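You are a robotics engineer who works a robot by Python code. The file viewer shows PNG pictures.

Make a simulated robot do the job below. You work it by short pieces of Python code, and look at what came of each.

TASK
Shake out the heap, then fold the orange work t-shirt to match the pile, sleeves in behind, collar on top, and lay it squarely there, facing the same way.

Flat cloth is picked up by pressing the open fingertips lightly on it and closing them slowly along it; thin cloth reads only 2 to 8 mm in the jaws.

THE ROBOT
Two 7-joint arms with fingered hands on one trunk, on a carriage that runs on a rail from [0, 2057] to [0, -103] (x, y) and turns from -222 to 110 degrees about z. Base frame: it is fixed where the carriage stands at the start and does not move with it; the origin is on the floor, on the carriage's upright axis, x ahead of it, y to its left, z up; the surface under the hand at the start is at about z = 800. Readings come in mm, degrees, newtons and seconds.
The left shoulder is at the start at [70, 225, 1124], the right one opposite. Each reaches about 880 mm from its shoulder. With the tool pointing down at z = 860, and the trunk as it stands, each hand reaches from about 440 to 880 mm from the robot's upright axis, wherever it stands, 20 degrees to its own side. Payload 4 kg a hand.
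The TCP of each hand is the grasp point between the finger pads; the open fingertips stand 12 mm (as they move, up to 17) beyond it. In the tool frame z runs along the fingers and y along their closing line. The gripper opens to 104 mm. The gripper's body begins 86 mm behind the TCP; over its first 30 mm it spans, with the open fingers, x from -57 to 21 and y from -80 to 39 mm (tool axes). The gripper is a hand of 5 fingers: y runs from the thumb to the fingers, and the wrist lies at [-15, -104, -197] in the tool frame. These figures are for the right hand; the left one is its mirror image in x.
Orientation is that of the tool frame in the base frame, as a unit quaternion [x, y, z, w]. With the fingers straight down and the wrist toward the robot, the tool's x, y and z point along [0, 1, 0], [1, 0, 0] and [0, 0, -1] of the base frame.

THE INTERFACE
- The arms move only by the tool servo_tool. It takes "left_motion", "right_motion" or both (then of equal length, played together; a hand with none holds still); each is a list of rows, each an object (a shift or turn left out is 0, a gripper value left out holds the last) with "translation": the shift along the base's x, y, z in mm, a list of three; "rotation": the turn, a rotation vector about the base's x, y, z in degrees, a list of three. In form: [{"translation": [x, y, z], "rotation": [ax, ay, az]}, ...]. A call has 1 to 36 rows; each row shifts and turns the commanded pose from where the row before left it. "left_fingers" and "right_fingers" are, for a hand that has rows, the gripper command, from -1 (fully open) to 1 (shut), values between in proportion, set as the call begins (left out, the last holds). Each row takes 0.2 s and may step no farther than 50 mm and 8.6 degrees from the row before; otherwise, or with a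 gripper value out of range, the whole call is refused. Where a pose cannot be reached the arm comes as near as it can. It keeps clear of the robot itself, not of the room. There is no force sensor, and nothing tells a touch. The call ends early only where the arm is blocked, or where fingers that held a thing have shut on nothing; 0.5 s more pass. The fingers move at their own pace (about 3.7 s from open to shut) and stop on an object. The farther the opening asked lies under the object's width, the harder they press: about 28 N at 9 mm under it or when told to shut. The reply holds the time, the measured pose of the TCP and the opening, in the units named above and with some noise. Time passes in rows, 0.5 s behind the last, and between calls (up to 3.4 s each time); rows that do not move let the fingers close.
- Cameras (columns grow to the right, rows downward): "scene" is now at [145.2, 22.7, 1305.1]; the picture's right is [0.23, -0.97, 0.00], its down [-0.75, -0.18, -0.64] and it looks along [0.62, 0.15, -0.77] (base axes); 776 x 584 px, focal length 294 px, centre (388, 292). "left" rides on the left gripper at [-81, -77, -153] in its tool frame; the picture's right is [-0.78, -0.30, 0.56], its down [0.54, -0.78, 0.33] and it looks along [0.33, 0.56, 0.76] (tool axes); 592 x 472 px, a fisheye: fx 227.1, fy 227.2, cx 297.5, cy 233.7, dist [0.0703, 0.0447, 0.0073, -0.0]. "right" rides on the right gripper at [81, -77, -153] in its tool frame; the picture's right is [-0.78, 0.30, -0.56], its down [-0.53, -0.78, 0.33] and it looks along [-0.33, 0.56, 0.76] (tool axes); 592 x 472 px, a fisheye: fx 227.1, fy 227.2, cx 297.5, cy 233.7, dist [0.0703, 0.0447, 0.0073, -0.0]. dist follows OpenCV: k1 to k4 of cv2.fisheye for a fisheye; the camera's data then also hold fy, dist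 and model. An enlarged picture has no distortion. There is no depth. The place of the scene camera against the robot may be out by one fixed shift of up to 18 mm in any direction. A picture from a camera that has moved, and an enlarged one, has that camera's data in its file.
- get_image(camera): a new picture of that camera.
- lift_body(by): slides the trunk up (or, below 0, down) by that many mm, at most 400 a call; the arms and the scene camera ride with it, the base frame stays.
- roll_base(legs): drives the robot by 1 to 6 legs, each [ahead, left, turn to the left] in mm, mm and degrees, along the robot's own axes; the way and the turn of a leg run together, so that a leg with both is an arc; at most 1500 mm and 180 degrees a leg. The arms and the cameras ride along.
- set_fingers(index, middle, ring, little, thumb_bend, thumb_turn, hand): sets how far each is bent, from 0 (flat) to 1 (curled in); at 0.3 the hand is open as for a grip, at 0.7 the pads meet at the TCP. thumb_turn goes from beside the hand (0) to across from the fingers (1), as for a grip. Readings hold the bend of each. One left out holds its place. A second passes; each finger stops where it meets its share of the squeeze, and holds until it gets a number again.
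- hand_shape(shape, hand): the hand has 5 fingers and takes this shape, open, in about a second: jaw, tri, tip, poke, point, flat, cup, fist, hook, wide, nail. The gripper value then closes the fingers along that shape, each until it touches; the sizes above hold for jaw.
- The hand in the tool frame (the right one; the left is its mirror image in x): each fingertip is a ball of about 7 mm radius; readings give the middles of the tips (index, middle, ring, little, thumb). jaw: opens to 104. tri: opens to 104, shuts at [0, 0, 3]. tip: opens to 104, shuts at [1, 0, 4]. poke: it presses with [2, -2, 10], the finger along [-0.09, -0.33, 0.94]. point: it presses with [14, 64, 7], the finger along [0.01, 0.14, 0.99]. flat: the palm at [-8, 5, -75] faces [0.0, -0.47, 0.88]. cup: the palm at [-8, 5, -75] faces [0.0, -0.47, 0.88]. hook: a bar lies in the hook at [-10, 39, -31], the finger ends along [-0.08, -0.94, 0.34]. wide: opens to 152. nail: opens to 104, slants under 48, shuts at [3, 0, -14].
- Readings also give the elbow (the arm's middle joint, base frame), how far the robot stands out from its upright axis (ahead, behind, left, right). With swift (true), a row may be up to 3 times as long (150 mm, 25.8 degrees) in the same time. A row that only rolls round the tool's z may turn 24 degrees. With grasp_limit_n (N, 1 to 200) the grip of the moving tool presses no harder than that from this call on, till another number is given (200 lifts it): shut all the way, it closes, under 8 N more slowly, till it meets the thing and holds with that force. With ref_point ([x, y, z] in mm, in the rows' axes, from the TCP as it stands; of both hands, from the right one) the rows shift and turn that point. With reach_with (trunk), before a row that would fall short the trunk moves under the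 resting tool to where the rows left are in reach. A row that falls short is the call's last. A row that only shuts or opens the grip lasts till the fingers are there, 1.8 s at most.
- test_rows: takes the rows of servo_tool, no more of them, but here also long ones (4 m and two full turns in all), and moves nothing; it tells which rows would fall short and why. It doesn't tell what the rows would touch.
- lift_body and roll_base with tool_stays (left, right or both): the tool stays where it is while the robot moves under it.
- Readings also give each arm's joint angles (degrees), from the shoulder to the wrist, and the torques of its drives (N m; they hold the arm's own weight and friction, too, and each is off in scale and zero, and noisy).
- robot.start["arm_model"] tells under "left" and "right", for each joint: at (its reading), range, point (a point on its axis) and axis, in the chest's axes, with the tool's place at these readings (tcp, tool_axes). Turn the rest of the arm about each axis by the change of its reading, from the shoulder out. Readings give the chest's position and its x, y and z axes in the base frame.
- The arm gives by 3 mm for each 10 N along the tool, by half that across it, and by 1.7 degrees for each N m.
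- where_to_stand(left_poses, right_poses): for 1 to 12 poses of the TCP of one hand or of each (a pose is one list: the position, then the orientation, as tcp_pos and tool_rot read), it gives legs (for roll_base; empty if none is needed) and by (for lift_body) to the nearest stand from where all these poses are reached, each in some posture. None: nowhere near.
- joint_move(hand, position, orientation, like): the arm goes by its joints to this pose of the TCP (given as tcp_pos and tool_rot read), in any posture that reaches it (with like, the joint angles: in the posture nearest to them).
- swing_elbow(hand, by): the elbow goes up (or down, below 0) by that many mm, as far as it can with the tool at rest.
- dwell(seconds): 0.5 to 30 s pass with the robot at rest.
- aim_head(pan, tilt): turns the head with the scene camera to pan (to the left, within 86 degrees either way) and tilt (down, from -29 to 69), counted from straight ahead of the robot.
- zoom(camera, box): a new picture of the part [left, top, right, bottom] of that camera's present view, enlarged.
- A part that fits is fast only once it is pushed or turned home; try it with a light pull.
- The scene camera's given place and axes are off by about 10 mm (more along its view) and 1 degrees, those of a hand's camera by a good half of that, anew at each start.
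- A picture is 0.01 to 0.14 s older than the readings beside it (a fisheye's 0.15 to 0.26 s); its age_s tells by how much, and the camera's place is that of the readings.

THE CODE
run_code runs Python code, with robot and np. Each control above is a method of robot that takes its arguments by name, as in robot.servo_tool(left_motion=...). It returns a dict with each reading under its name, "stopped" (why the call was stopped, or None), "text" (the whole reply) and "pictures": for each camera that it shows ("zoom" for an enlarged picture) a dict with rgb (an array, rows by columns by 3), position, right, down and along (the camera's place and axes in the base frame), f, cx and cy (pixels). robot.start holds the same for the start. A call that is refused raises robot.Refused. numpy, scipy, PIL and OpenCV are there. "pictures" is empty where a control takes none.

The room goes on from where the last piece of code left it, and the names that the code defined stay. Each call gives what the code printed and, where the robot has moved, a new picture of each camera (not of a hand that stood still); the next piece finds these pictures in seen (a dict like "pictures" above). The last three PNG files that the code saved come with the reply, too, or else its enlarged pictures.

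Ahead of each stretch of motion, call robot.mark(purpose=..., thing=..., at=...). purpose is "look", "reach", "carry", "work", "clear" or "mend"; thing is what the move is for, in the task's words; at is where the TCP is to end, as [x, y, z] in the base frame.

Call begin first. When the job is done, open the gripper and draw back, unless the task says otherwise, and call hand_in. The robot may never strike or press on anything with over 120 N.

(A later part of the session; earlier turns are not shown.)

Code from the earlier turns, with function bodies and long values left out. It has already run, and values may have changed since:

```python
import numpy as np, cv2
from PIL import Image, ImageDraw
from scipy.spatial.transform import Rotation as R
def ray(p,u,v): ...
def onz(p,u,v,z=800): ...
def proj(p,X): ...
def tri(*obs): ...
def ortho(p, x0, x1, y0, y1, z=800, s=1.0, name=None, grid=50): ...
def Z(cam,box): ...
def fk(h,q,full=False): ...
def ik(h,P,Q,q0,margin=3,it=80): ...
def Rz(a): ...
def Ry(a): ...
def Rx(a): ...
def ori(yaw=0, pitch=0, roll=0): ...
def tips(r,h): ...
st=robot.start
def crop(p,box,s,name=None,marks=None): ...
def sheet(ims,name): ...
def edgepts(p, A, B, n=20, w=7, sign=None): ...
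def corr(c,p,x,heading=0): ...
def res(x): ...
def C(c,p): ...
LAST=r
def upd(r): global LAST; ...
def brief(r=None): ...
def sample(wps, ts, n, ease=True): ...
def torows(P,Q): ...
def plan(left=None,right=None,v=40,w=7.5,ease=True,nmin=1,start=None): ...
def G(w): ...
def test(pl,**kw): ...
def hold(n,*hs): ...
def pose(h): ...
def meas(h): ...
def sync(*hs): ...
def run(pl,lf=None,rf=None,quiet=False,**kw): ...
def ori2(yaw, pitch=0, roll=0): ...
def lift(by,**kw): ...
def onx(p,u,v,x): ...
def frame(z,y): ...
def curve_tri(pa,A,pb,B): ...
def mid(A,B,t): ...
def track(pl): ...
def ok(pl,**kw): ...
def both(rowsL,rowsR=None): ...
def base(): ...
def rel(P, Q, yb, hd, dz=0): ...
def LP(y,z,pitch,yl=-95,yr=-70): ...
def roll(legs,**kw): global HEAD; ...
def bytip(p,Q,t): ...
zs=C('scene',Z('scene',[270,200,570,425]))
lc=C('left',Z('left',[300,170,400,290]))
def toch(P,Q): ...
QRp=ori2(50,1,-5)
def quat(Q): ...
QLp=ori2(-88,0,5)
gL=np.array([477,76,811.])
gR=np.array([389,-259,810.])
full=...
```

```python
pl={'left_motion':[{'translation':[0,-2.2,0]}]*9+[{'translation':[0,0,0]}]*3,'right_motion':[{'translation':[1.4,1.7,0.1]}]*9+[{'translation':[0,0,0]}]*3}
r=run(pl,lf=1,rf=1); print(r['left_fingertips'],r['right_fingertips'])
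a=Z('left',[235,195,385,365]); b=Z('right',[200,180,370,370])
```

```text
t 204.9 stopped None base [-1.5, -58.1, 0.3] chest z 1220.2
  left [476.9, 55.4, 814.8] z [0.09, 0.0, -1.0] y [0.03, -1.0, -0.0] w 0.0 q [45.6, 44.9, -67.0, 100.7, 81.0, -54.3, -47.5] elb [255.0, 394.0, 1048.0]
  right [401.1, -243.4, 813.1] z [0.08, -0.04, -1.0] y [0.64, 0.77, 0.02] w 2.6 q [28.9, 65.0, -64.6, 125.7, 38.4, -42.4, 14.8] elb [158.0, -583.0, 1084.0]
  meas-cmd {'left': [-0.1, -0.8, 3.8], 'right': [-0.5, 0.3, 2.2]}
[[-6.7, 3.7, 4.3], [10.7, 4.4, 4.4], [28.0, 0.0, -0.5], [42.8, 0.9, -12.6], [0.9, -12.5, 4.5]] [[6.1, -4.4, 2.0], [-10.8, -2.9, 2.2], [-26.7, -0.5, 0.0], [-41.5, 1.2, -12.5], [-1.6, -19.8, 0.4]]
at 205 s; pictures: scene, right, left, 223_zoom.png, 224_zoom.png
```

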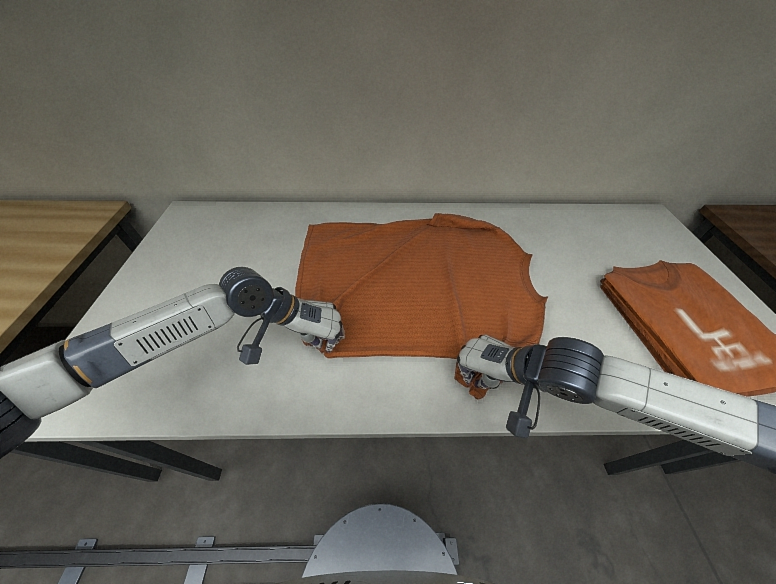

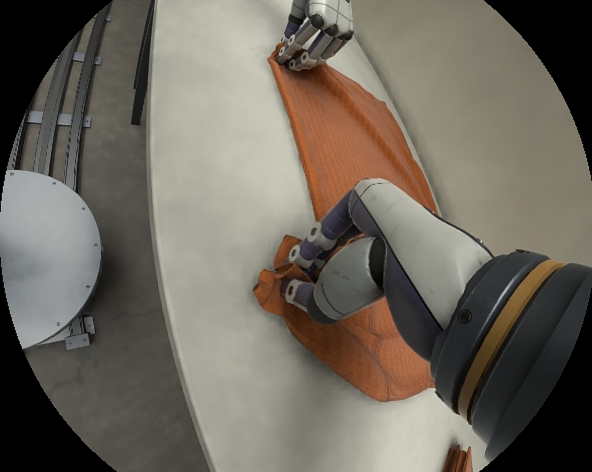

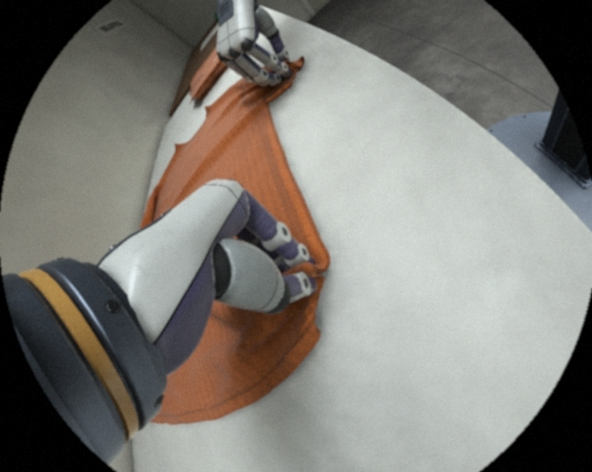

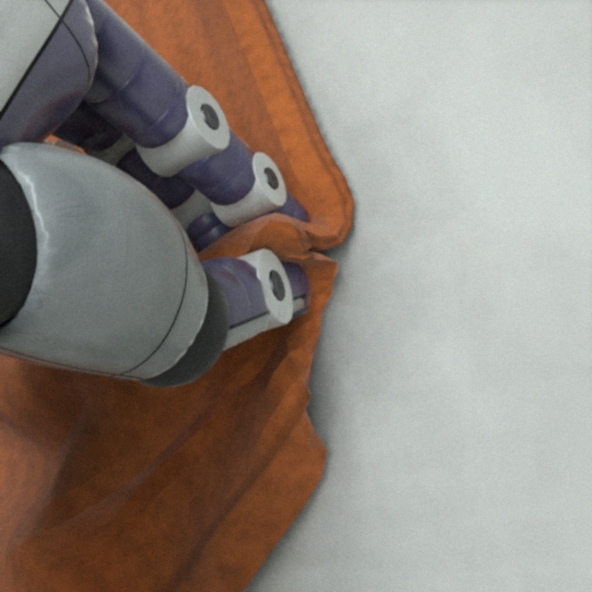

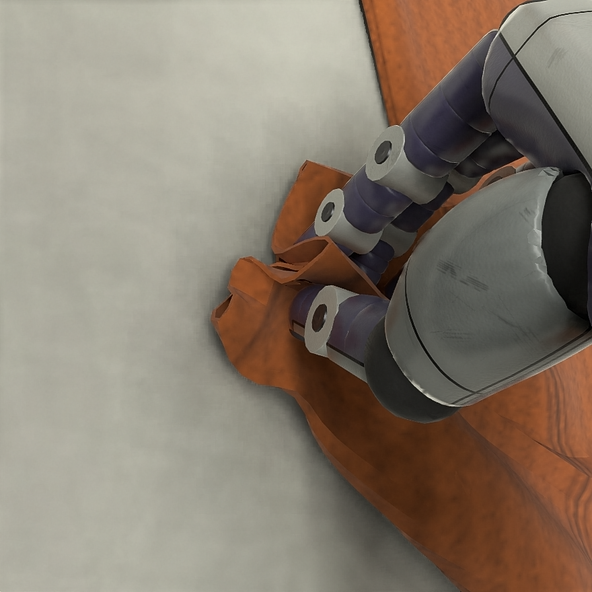

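```python
robot.mark(purpose='work',thing='orange work t-shirt (draw it nearer, then fold the near side in)',at=[252,-240,840])
pl=plan(left=[([465,58,832],QLp),([362,66,835],QLp)],right=[([385,-243,833],ori2(57,0,-4)),([252,-240,840],ori2(85,0,0))],v=20,w=6)
if ok(pl):
    r=run(pl); print(r['left_fingertips'],r['right_fingertips'])
    zs=C('scene',Z('scene',[240,200,570,470])); ortho(zs,200,950,-540,240,z=804,s=1.2,name='a.png')
```

```text
9 rows OK
t 207.5 stopped None base [-1.5, -58.1, 0.3] chest z 1220.8
  left [361.6, 66.2, 836.1] z [0.09, 0.0, -1.0] y [0.03, -1.0, -0.0] w 0.0 q [38.7, 58.1, -68.8, 124.9, 69.9, -50.1, -32.6] elb [196.0, 446.0, 1073.0]
  right [252.1, -240.0, 839.4] z [0.0, 0.0, -1.0] y [0.08, 1.0, 0.0] w 0.0 q [30.9, 78.6, -74.6, 139.0, 68.1, -37.9, -30.8] elb [122.0, -613.0, 1150.0]
  meas-cmd {'left': [-0.4, 0.2, 1.1], 'right': [0.1, 0.0, -0.6]}
[[-6.7, 3.7, 4.3], [10.7, 4.4, 4.4], [28.0, 0.0, -0.5], [42.8, 0.9, -12.6], [0.9, -12.5, 4.5]] [[6.4, -2.8, 3.2], [-11.2, -3.1, 2.9], [-26.7, -0.5, 0.0], [-41.5, 1.2, -12.5], [1.5, -16.6, 2.4]]
at 208 s; pictures: scene, right, left, a.png
```

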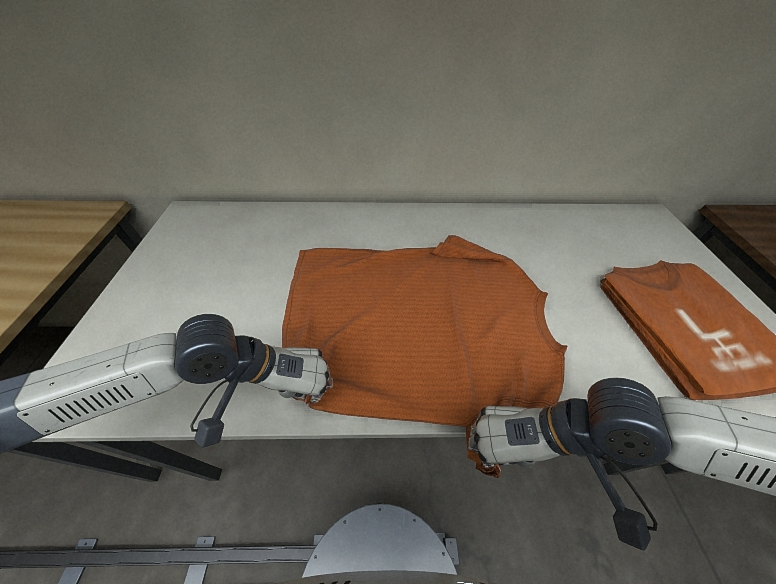

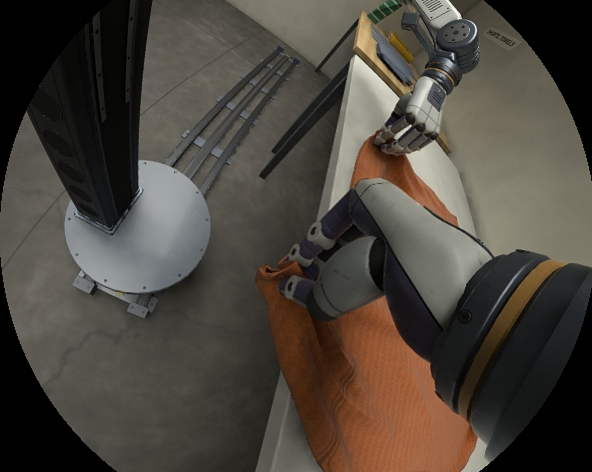

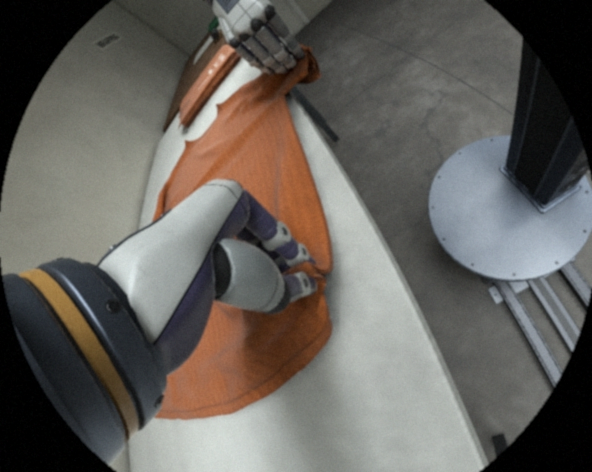

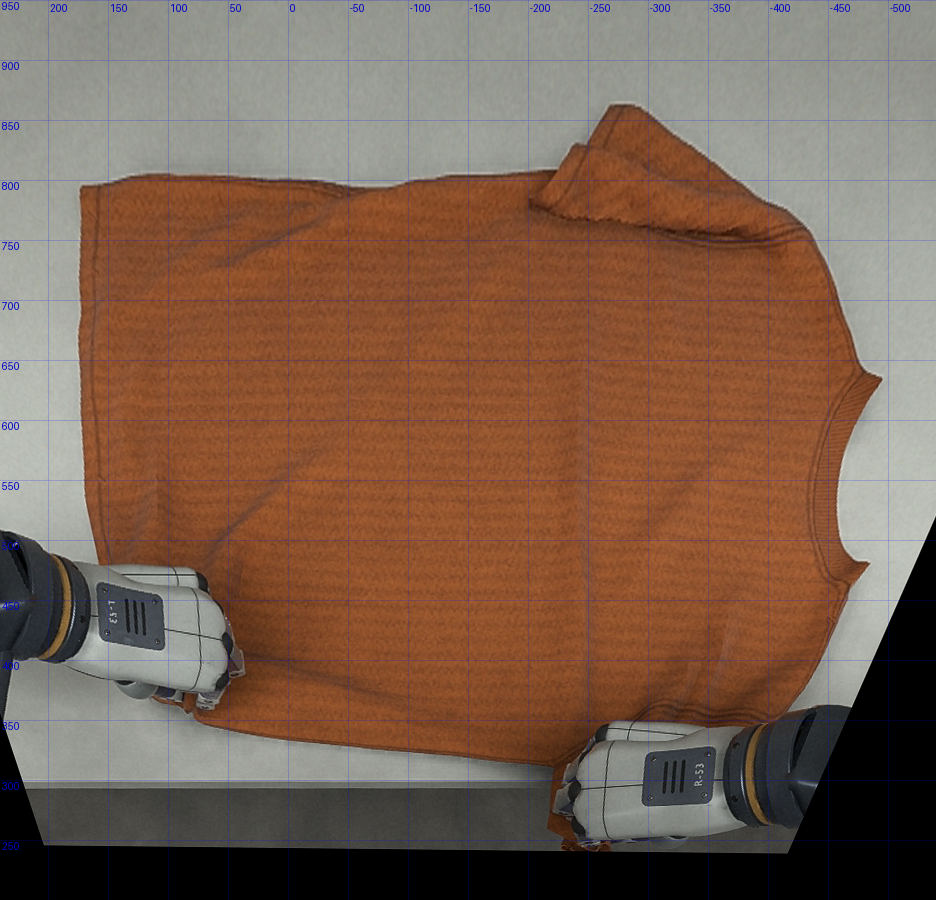

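```python
robot.mark(purpose='work',thing='orange work t-shirt (fold the near side and sleeve in)',at=[582,-243,838])
pl=plan(left=[([383,66,858],ori2(-88,0,-2)),([420,66,868],ori2(-88,0,-12)),([455,66,856],ori2(-88,0,-22)),([476,66,836],ori2(-88,0,-28))],
        right=[([305,-243,925],ori2(88,0,4)),([420,-243,958],ori2(92,0,10)),([530,-243,905],ori2(96,0,15)),([580,-243,840],ori2(98,0,18))],v=28,w=6)
if ok(pl):
    r=run(pl); print(r['left_fingertips'],r['right_fingertips'])
    zs=C('scene',Z('scene',[240,200,570,470])); ortho(zs,280,950,-540,240,z=806,s=1.2,name='a.png')
```

```text
17 rows OK
t 212.7 stopped None base [-1.5, -58.1, 0.3] chest z 1220.8
  left [475.4, 65.8, 837.2] z [-0.47, -0.01, -0.88] y [0.03, -1.0, 0.0] w 0.0 q [53.0, 33.6, -65.6, 73.7, 106.0, -81.8, -49.9] elb [308.0, 341.0, 1051.0]
  right [580.4, -243.2, 839.7] z [-0.3, -0.04, -0.95] y [-0.14, 0.99, -0.0] w 0.0 q [63.9, 23.8, -66.9, 41.6, 104.4, -91.5, -79.5] elb [362.0, -402.0, 1087.0]
  meas-cmd {'left': [-0.6, -0.2, 1.2], 'right': [0.4, -0.2, -0.3]}
[[-6.7, 3.7, 4.3], [10.7, 4.4, 4.4], [28.0, 0.0, -0.5], [42.8, 0.9, -12.6], [0.9, -12.5, 4.5]] [[6.4, -2.8, 3.2], [-11.2, -3.1, 2.9], [-26.7, -0.5, 0.0], [-41.5, 1.2, -12.5], [1.5, -16.6, 2.4]]
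at 213 s; pictures: scene, right, left, a.png
```

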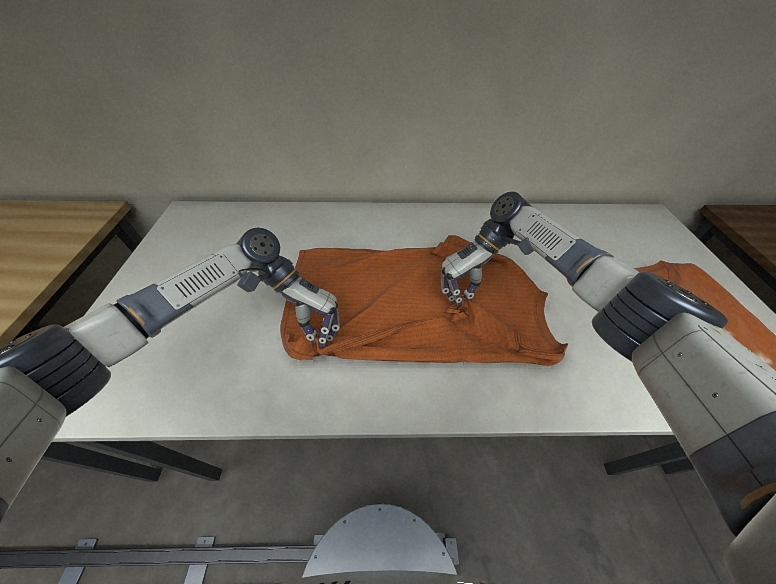

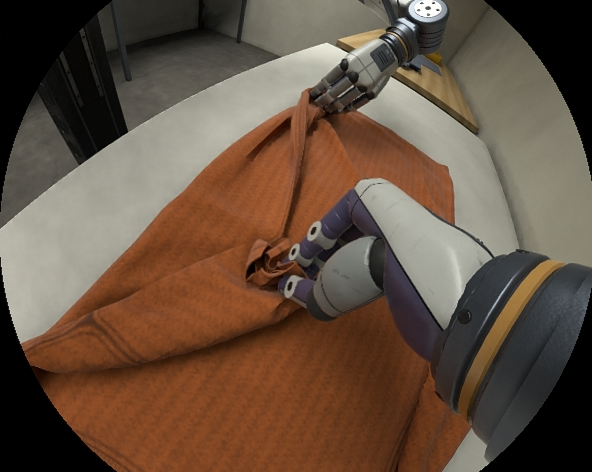

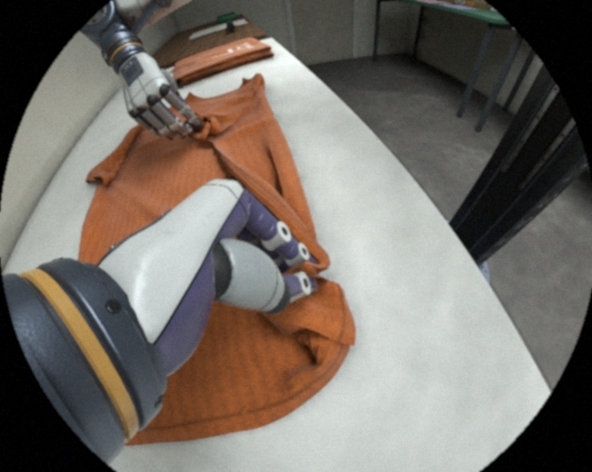

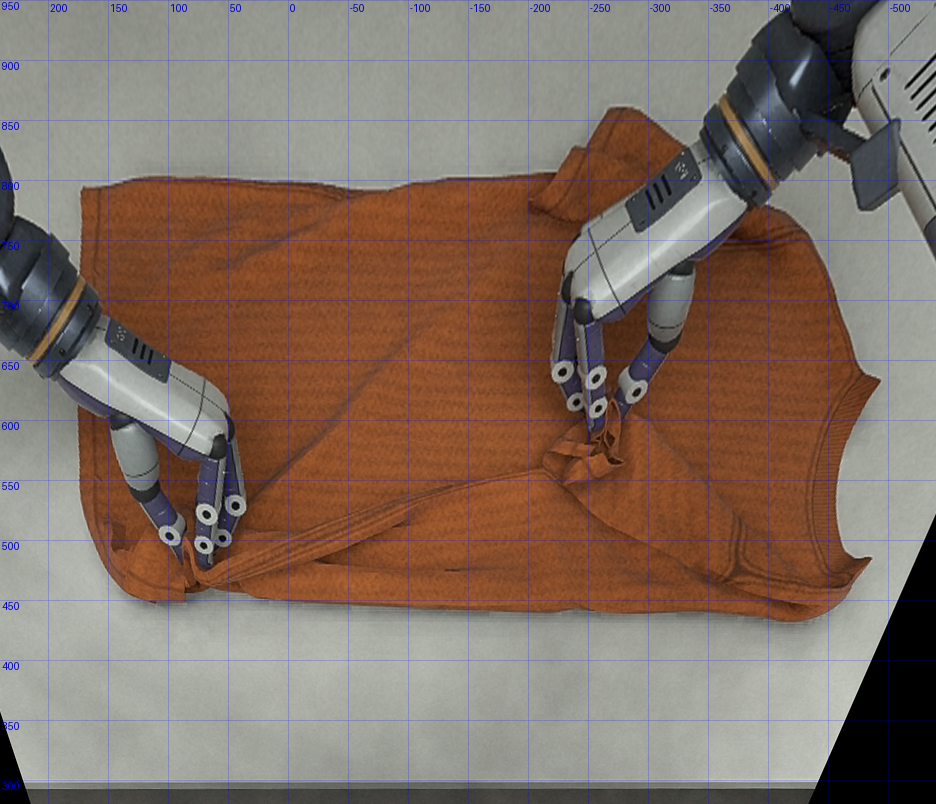

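```python
pl=plan(left=[([460,68,836],ori2(-88,0,-30)),([458,68,830],ori2(-88,0,-32))],right=[([560,-254,840],ori2(105,0,20)),([558,-256,830],ori2(110,0,20))],v=10,w=4)
if ok(pl):
    r=run(pl)
    zs=C('scene',Z('scene',[240,200,570,420])); ortho(zs,350,900,-540,240,z=808,s=1.5,name='a.png')
```

```text
4 rows OK
t 214.0 stopped None base [-1.5, -58.1, 0.3] chest z 1220.6
  left [457.5, 68.0, 831.6] z [-0.53, -0.01, -0.85] y [0.03, -1.0, -0.0] w 0.0 q [52.3, 34.3, -67.2, 74.0, 108.5, -82.5, -49.0] elb [304.0, 344.0, 1049.0]
  right [558.5, -256.2, 829.8] z [-0.32, -0.11, -0.94] y [-0.34, 0.94, 0.0] w 0.0 q [64.1, 21.6, -69.1, 38.3, 102.6, -98.9, -89.4] elb [366.0, -390.0, 1086.0]
  meas-cmd {'left': [-0.5, 0.0, 1.6], 'right': [0.5, -0.2, -0.2]}
at 214 s; pictures: scene, right, left, a.png
```

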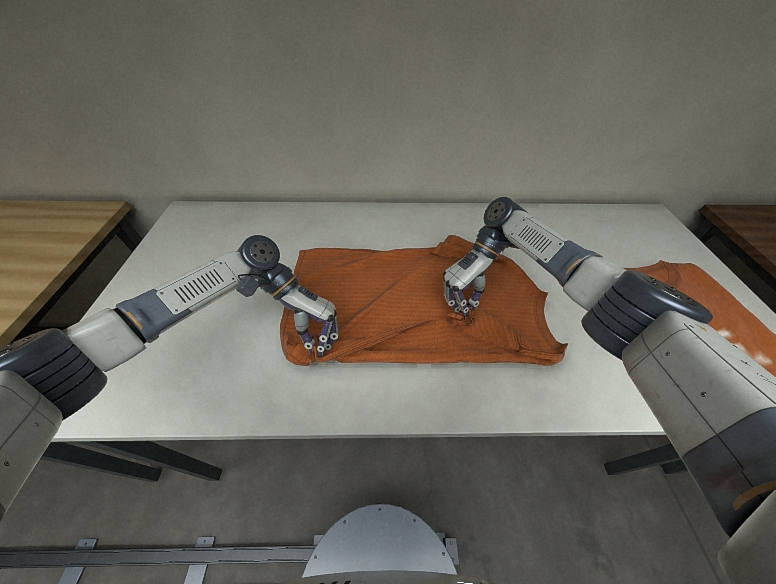

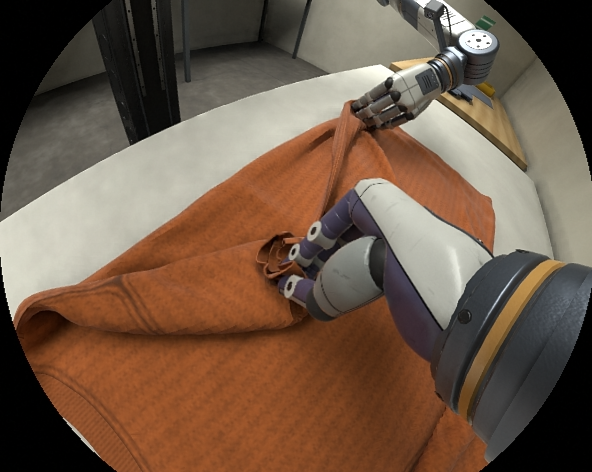

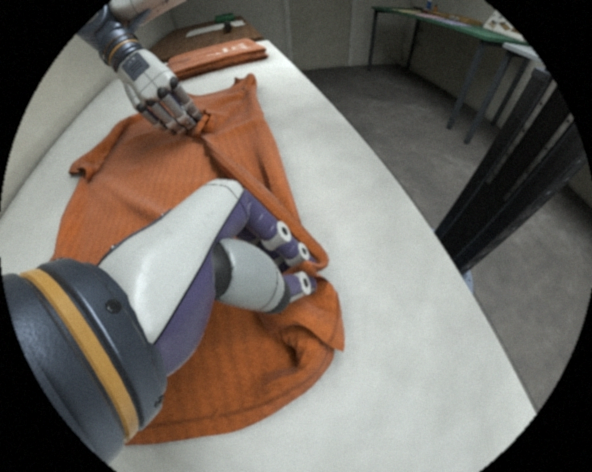

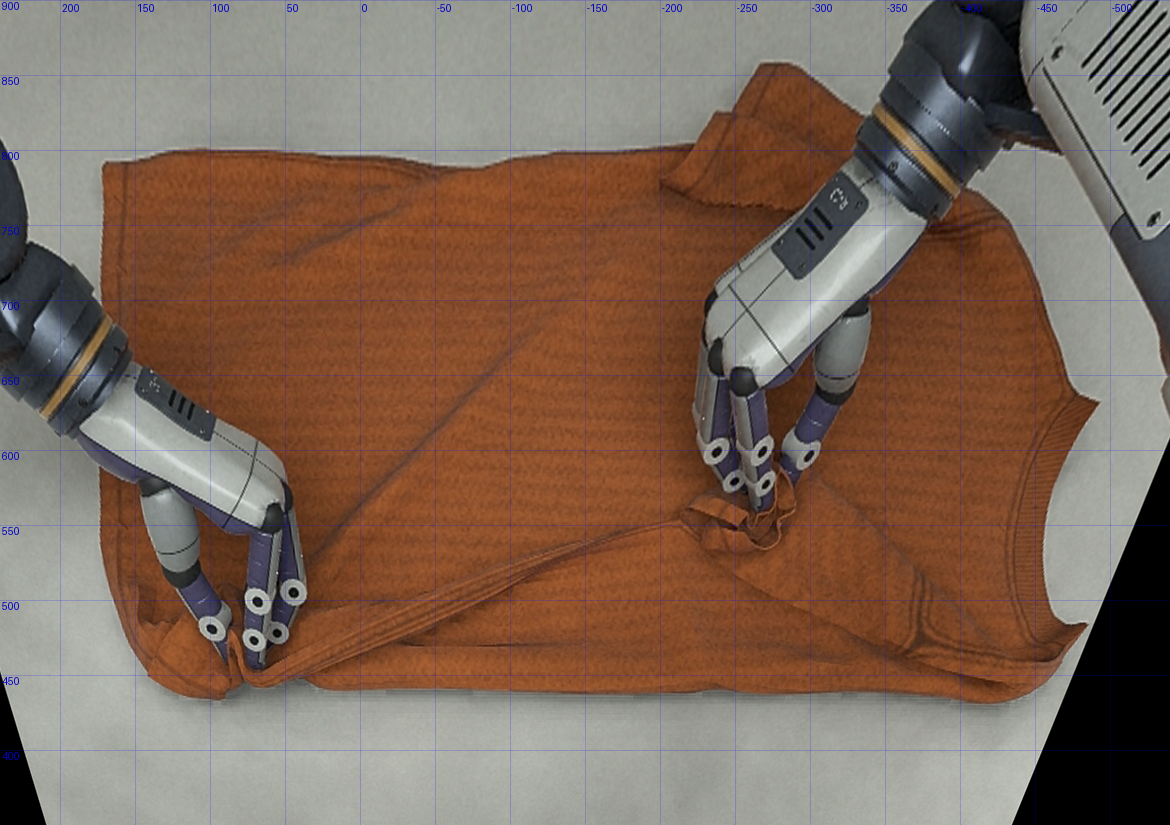

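```python
robot.mark(purpose='clear',thing='orange work t-shirt (near side)',at=[560,110,930])
QL1=ori2(-88,0,-32); QR1=ori2(110,0,20)
p1=plan(left=[([478,78,829],QL1),([515,82,829],ori2(-88,0,-25))],right=[([572,-262,829],QR1),([600,-270,829],ori2(105,0,10))],v=6,ease=False)
if ok(p1):
    r=run(p1,lf=G(64),rf=G(64),quiet=True)
    p2=plan(left=[([545,100,880],ori2(-80,0,0)),([600,200,950],ori2(-60,0,15))],right=[([615,-280,880],ori2(90,0,0)),([620,-380,950],ori2(50,0,-5))],v=35)
    if ok(p2): run(p2)
    zs=C('scene',Z('scene',[240,200,570,420])); ortho(zs,350,900,-540,240,z=808,s=1.5,name='a.png')
```

```text
10 rows OK
10 rows OK
t 219.8 stopped None base [-1.5, -58.1, 0.3] chest z 1221.4
  left [599.8, 199.2, 950.5] z [0.22, 0.13, -0.97] y [0.5, -0.87, 0.0] w 62.5 q [58.0, 56.6, -59.7, 97.6, 78.0, -55.5, -30.9] elb [245.0, 442.0, 1123.0]
  right [620.3, -380.5, 949.7] z [0.07, -0.06, -1.0] y [0.64, 0.77, -0.0] w 63.6 q [62.5, 58.5, -62.4, 84.3, 90.6, -57.7, -33.3] elb [248.0, -563.0, 1140.0]
  meas-cmd {'left': [-0.2, -0.8, 0.5], 'right': [0.3, -0.5, -0.3]}
at 220 s; pictures: scene, right, left, a.png
```

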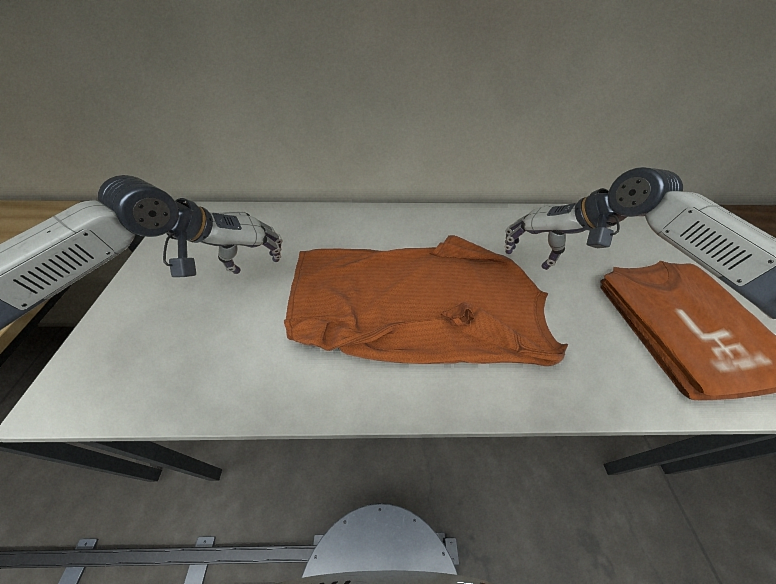

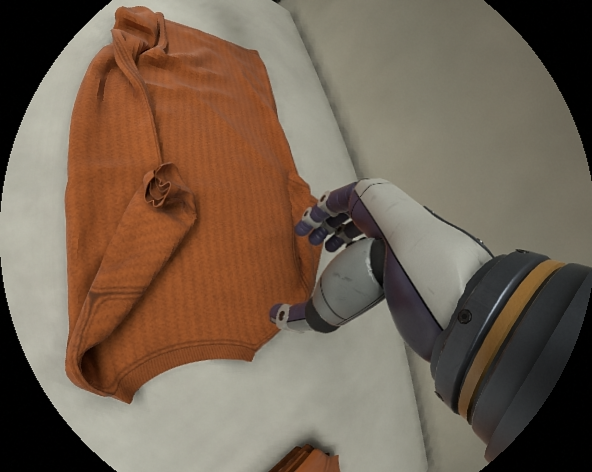

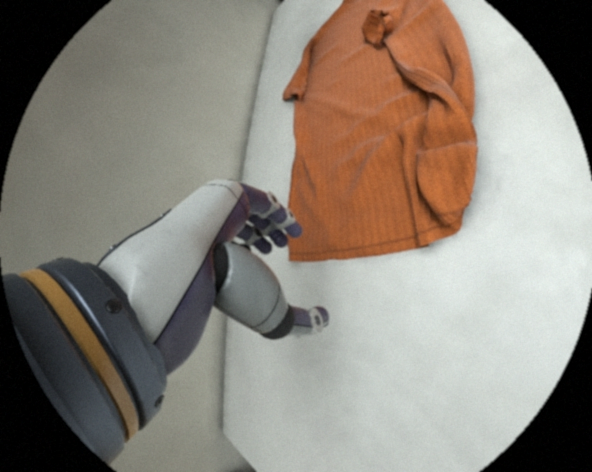

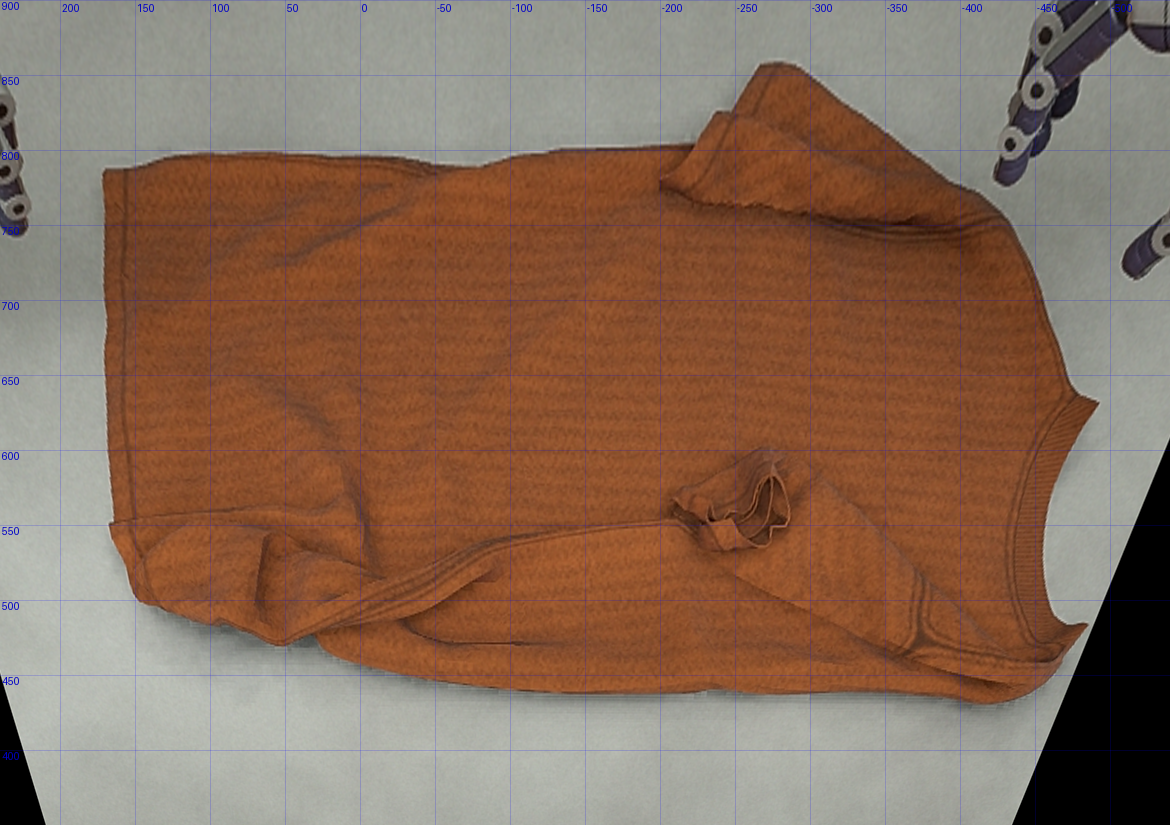

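```python
a=C('scene',Z('scene',[275,295,395,375])); b=C('left',Z('left',[380,60,490,260])); c=C('right',Z('right',[55,140,215,410]))
```

```text
at 220 s; pictures: 244_zoom.png, 245_zoom.png, 246_zoom.png
```

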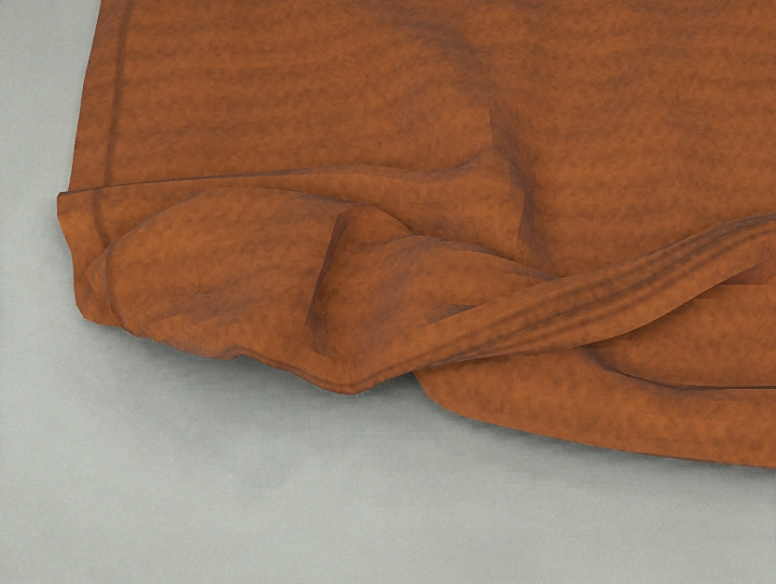

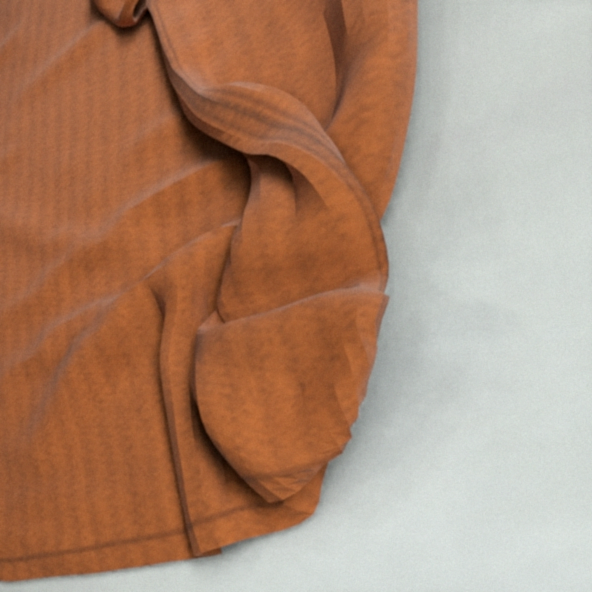

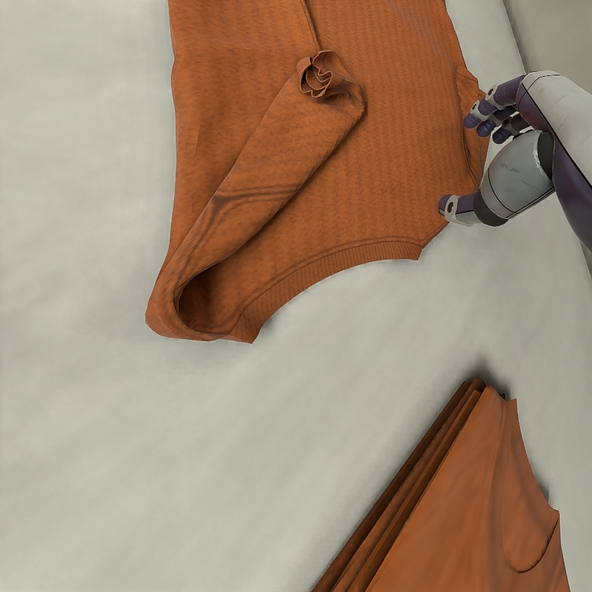

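```python
d=C('scene',Z('scene',[430,290,575,375])); e=C('right',Z('right',[85,2,185,112])); f=C('right',Z('right',[130,150,210,240]))
```

```text
at 220 s; pictures: 247_zoom.png, 248_zoom.png, 249_zoom.png
```

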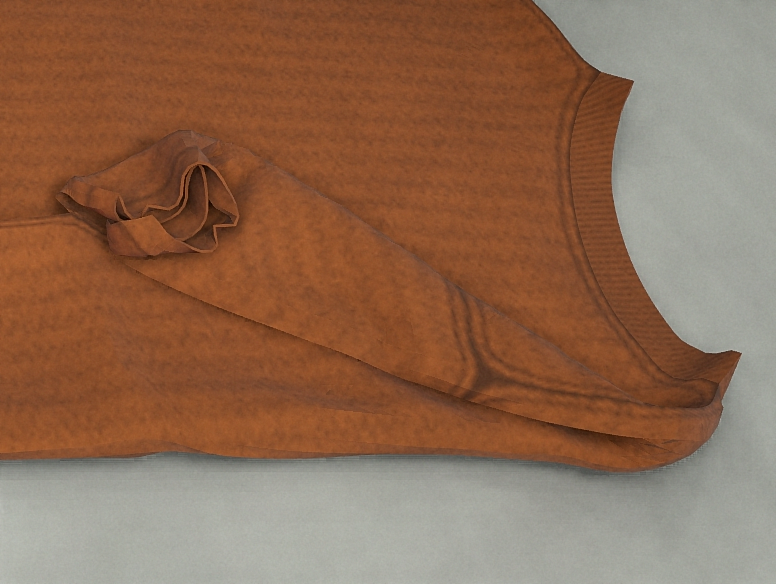

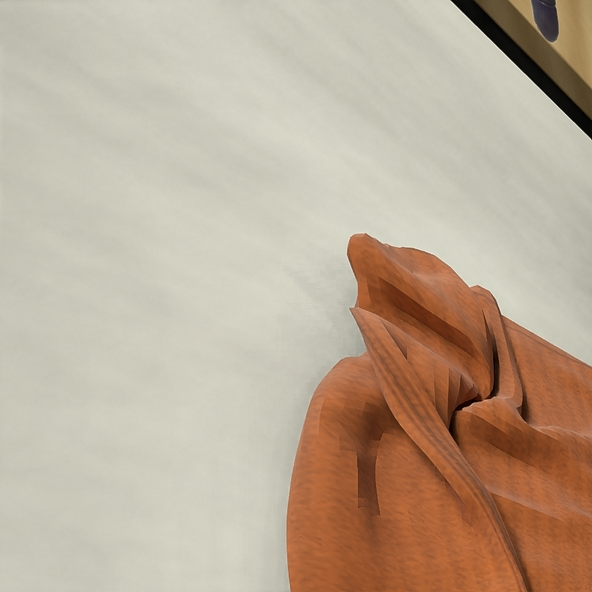

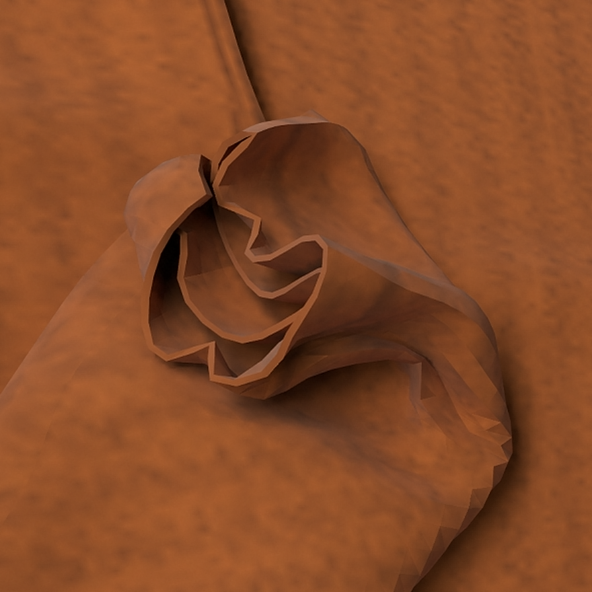

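```python
print('hem peak',tri((a,352,392),(b,387,287),(e,352,308)))
print('hem bump2',tri((a,232,358),(b,349,432)))
print('hem tip',tri((a,88,272),(b,276,503)))
print('pleat at hem',tri((a,58,195),(b,198,555)))
print('near corner',tri((a,80,316),(b,308,520)))
print('ridge',tri((a,340,212),(b,218,320)))
print('S',tri((d,484,385),(c,219,200)))
print('strip fold at armhole',tri((d,458,287),(c,298,192)))
print('rosette top',tri((d,198,164),(f,322,240)),tri((d,238,222),(f,250,382)))
print('sleeve far tip',tri((d,185,131),(f,505,440)))
print('collar tip',tri((d,741,352),(c,253,343)))
print('loop',tri((d,720,400),(c,178,318)))
```

```text
hem peak (array([468.1,  53.2, 808.5]), [2.6, 2.9, 3.3])
hem bump2 (array([494.7, 103.7, 779.3]), [4.5, 4.5])
hem tip (array([514.7, 146.5, 814.9]), [1.4, 1.4])
pleat at hem (array([550.1, 166.1, 809.5]), [0.9, 0.9])
near corner (array([506.9, 152. , 797.7]), [1.3, 1.3])
ridge (array([526.2,  57.7, 834. ]), [0.6, 0.6])
S (array([ 463.2, -365. ,  820. ]), [0.6, 0.6])
strip fold at armhole (array([ 514. , -371.9,  812.5]), [0.5, 0.5])
rosette top (array([ 550.9, -257.8,  851.3]), [0.2, 0.2]) (array([ 538.9, -277.4,  827.4]), [1.3, 1.3])
sleeve far tip (array([ 598.9, -275.3,  801.2]), [7.0, 7.0])
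collar tip (array([ 477.1, -476.8,  820.6]), [0.0, 0.0])
loop (array([ 444.6, -437.8,  844.9]), [4.8, 4.8])
at 220 s; pictures: none, as the robot has not moved
```

```python
QLe=ori2(-12,48,0)
pre=np.array([440,80,838.])
full=plan(left=[([500,130,930],ori2(-35,25,8)),(pre,QLe),([500,72,828],QLe),([470,72,835],QLe),([325,95,835],ori2(-20,30,0)),([370,95,905],ori2(-12,10,0)),([450,95,915],ori2(-5,-15,0)),([530,95,835],ori2(0,-40,0))])
ok(full)
```

```text
32 rows left hand would fall short: row 20, 21, 22 (row 20: joint 4 at its end (1 is at the shoulder); short by 6.0 mm and 1.0 degrees; another posture of the arm reaches the last pose; with reach_with the robot looks for a place from which the rows are in reach)
at 220 s; pictures: scene
```

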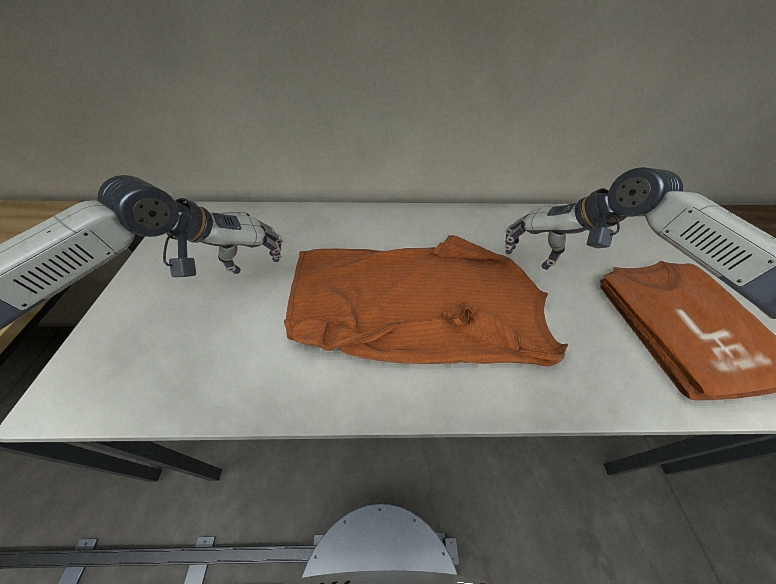

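```python
robot.mark(purpose='mend',thing='orange work t-shirt (bunched hem corner)',at=pre.tolist())
r=run(plan(left=[([490,125,925],ori2(-35,25,8)),(pre,QLe)],v=35),lf=G(42)); print(tips(r,'left'))
b2=C('left',Z('left',[215,150,365,330]))
```

```text
t 223.0 stopped None base [-1.5, -58.1, 0.3] chest z 1220.9
  left [440.0, 79.4, 839.6] z [0.73, -0.16, -0.67] y [0.65, -0.14, 0.74] w 42.5 q [-26.4, 19.9, -19.3, 119.8, -68.7, -14.0, 77.6] elb [-57.0, 275.0, 924.0]
  right [620.3, -380.3, 949.7] z [0.07, -0.06, -1.0] y [0.64, 0.77, -0.0] w 63.6 q [62.5, 58.5, -62.3, 84.3, 90.6, -57.7, -33.3] elb [248.0, -563.0, 1140.0]
  meas-cmd {'left': [0.0, -0.6, 1.6], 'right': [0.3, -0.3, -0.3]}
[[460.7  68.4 857.3]
 [463.6  86.1 857.9]
 [465.3 101.3 860. ]
 [460.8 117.7 871. ]
 [423.2  83.2 815.8]]
at 223 s; pictures: scene, left, 253_zoom.png
```

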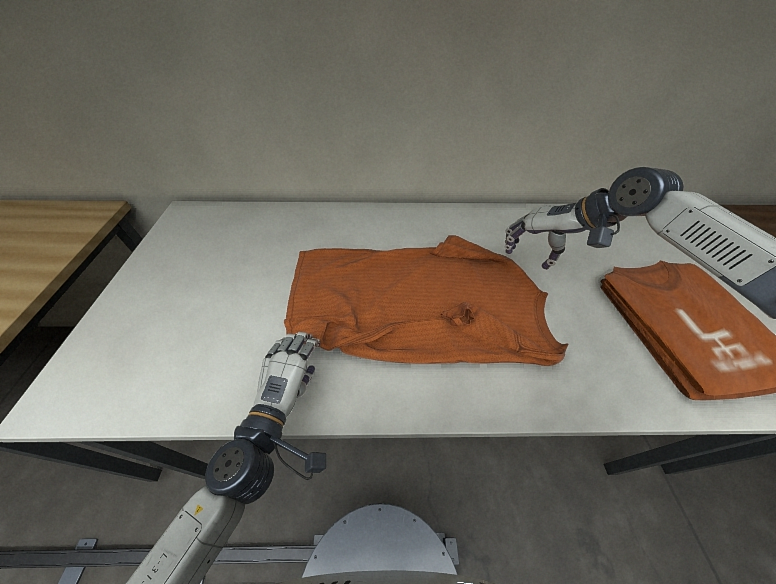

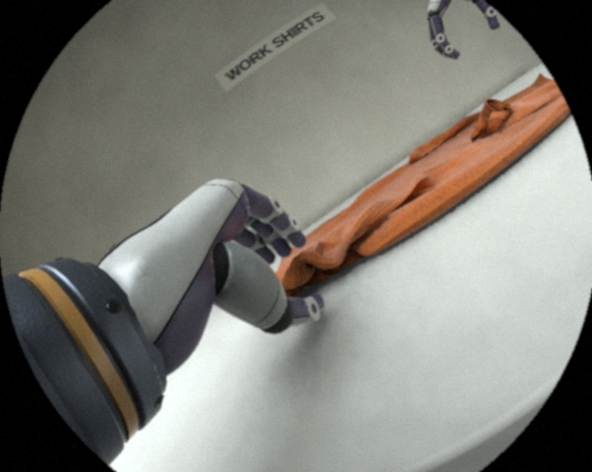

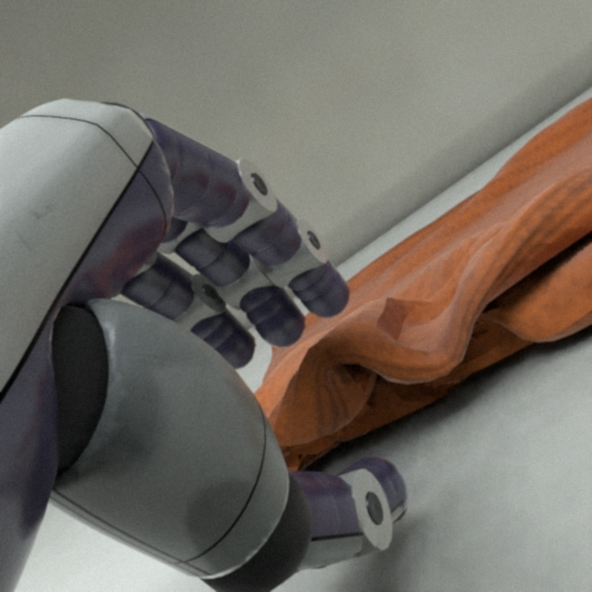

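```python
c_=curve_tri(b2,[(470,330),(457,368),(420,381),(390,376),(360,357),(328,343),(303,360),(288,400),(280,440)],a,[(470,355),(415,372),(352,392),(300,376),(240,355),(225,360),(130,332),(90,280)])
for uv in [(300,470),(400,417),(500,362),(580,330)]: print('ground',onz(b2,*uv,801))
b3=C('left',Z('left',[275,225,375,305]))
```

```text
(470, 330) (array([463.3,  42.8, 823.8]), [0.1, 0.1]) [368.2 386.9]
(457, 368) (array([466.9,  52.4, 815.3]), [0.0, 0.0]) [344.  389.5]
(420, 381) (array([469.7,  63.7, 817.4]), [0.1, 0.1]) [310.7 379.3]
(390, 376) (array([468.9,  70.2, 824.1]), [0.1, 0.1]) [287.7 371.7]
(360, 357) (array([465.4,  73.7, 835. ]), [0.1, 0.1]) [269.2 365.2]
(328, 343) (array([462.8,  78.3, 844.4]), [0.1, 0.1]) [249.2 358.2]
(303, 360) (array([462.7,  87.4, 844.6]), [0.1, 0.1]) [220.1 358.6]
(288, 400) (array([471.3, 100.9, 835.2]), [0.1, 0.1]) [188.5 349.2]
(280, 440) (array([480.9, 113.9, 823.5]), [0.0, 0.0]) [161.7 341.3]
ground [512.  125.4 801. ]
ground [499.7  80.4 801. ]
ground [490.5  41.  801. ]
ground [475.5  15.8 801. ]
at 223 s; pictures: 255_zoom.png
```

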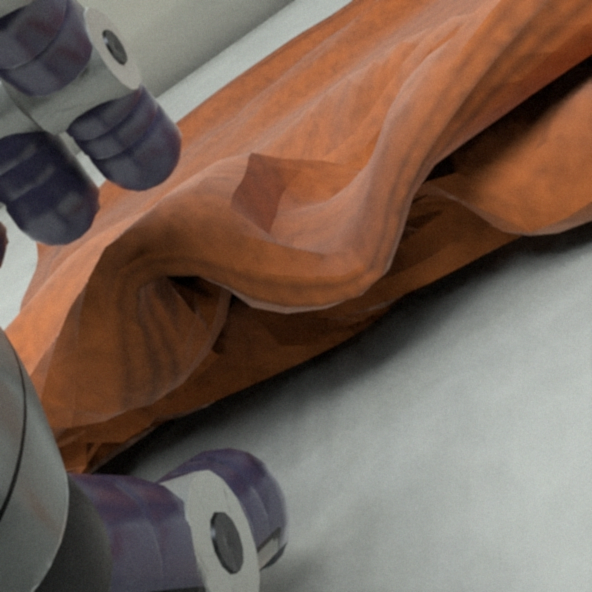

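```python
r=run(plan(left=[([465,70,831],QLe),([500,62,830.5],QLe)],v=14),quiet=True); print(tips(r,'left'))
b3=C('left',Z('left',[255,200,375,350]))
r=run({'left_motion':[{'translation':[-2,0.4,-0.6]}]*7+[{'translation':[0,0,0]}]*2},lf=1,grasp_limit_n=14); print(r['left_fingertips'])
b4=C('left',Z('left',[235,180,385,350]))
```

```text
[[520.1  50.3 849.8]
 [522.9  68.  850.4]
 [524.6  83.3 852.4]
 [520.2  99.7 863.3]
 [483.8  64.7 809. ]]
t 227.2 stopped None base [-1.5, -58.1, 0.3] chest z 1221.1
  left [486.0, 63.6, 827.0] z [0.73, -0.15, -0.67] y [0.65, -0.14, 0.74] w 0.0 q [-16.9, 18.7, -23.1, 112.4, -64.8, -15.9, 75.3] elb [-8.0, 268.0, 905.0]
  right [620.1, -380.5, 949.8] z [0.07, -0.06, -1.0] y [0.64, 0.77, -0.0] w 63.6 q [62.5, 58.5, -62.3, 84.3, 90.6, -57.7, -33.3] elb [248.0, -563.0, 1140.0]
  meas-cmd {'left': [0.0, -1.2, 0.7], 'right': [0.1, -0.5, -0.2]}
[[-8.2, 5.3, 5.0], [10.9, 5.6, 5.2], [26.9, 0.7, -0.4], [42.9, 2.4, -11.2], [-0.7, -6.8, 4.7]]
at 227 s; pictures: scene, left, 257_zoom.png, 259_zoom.png
```

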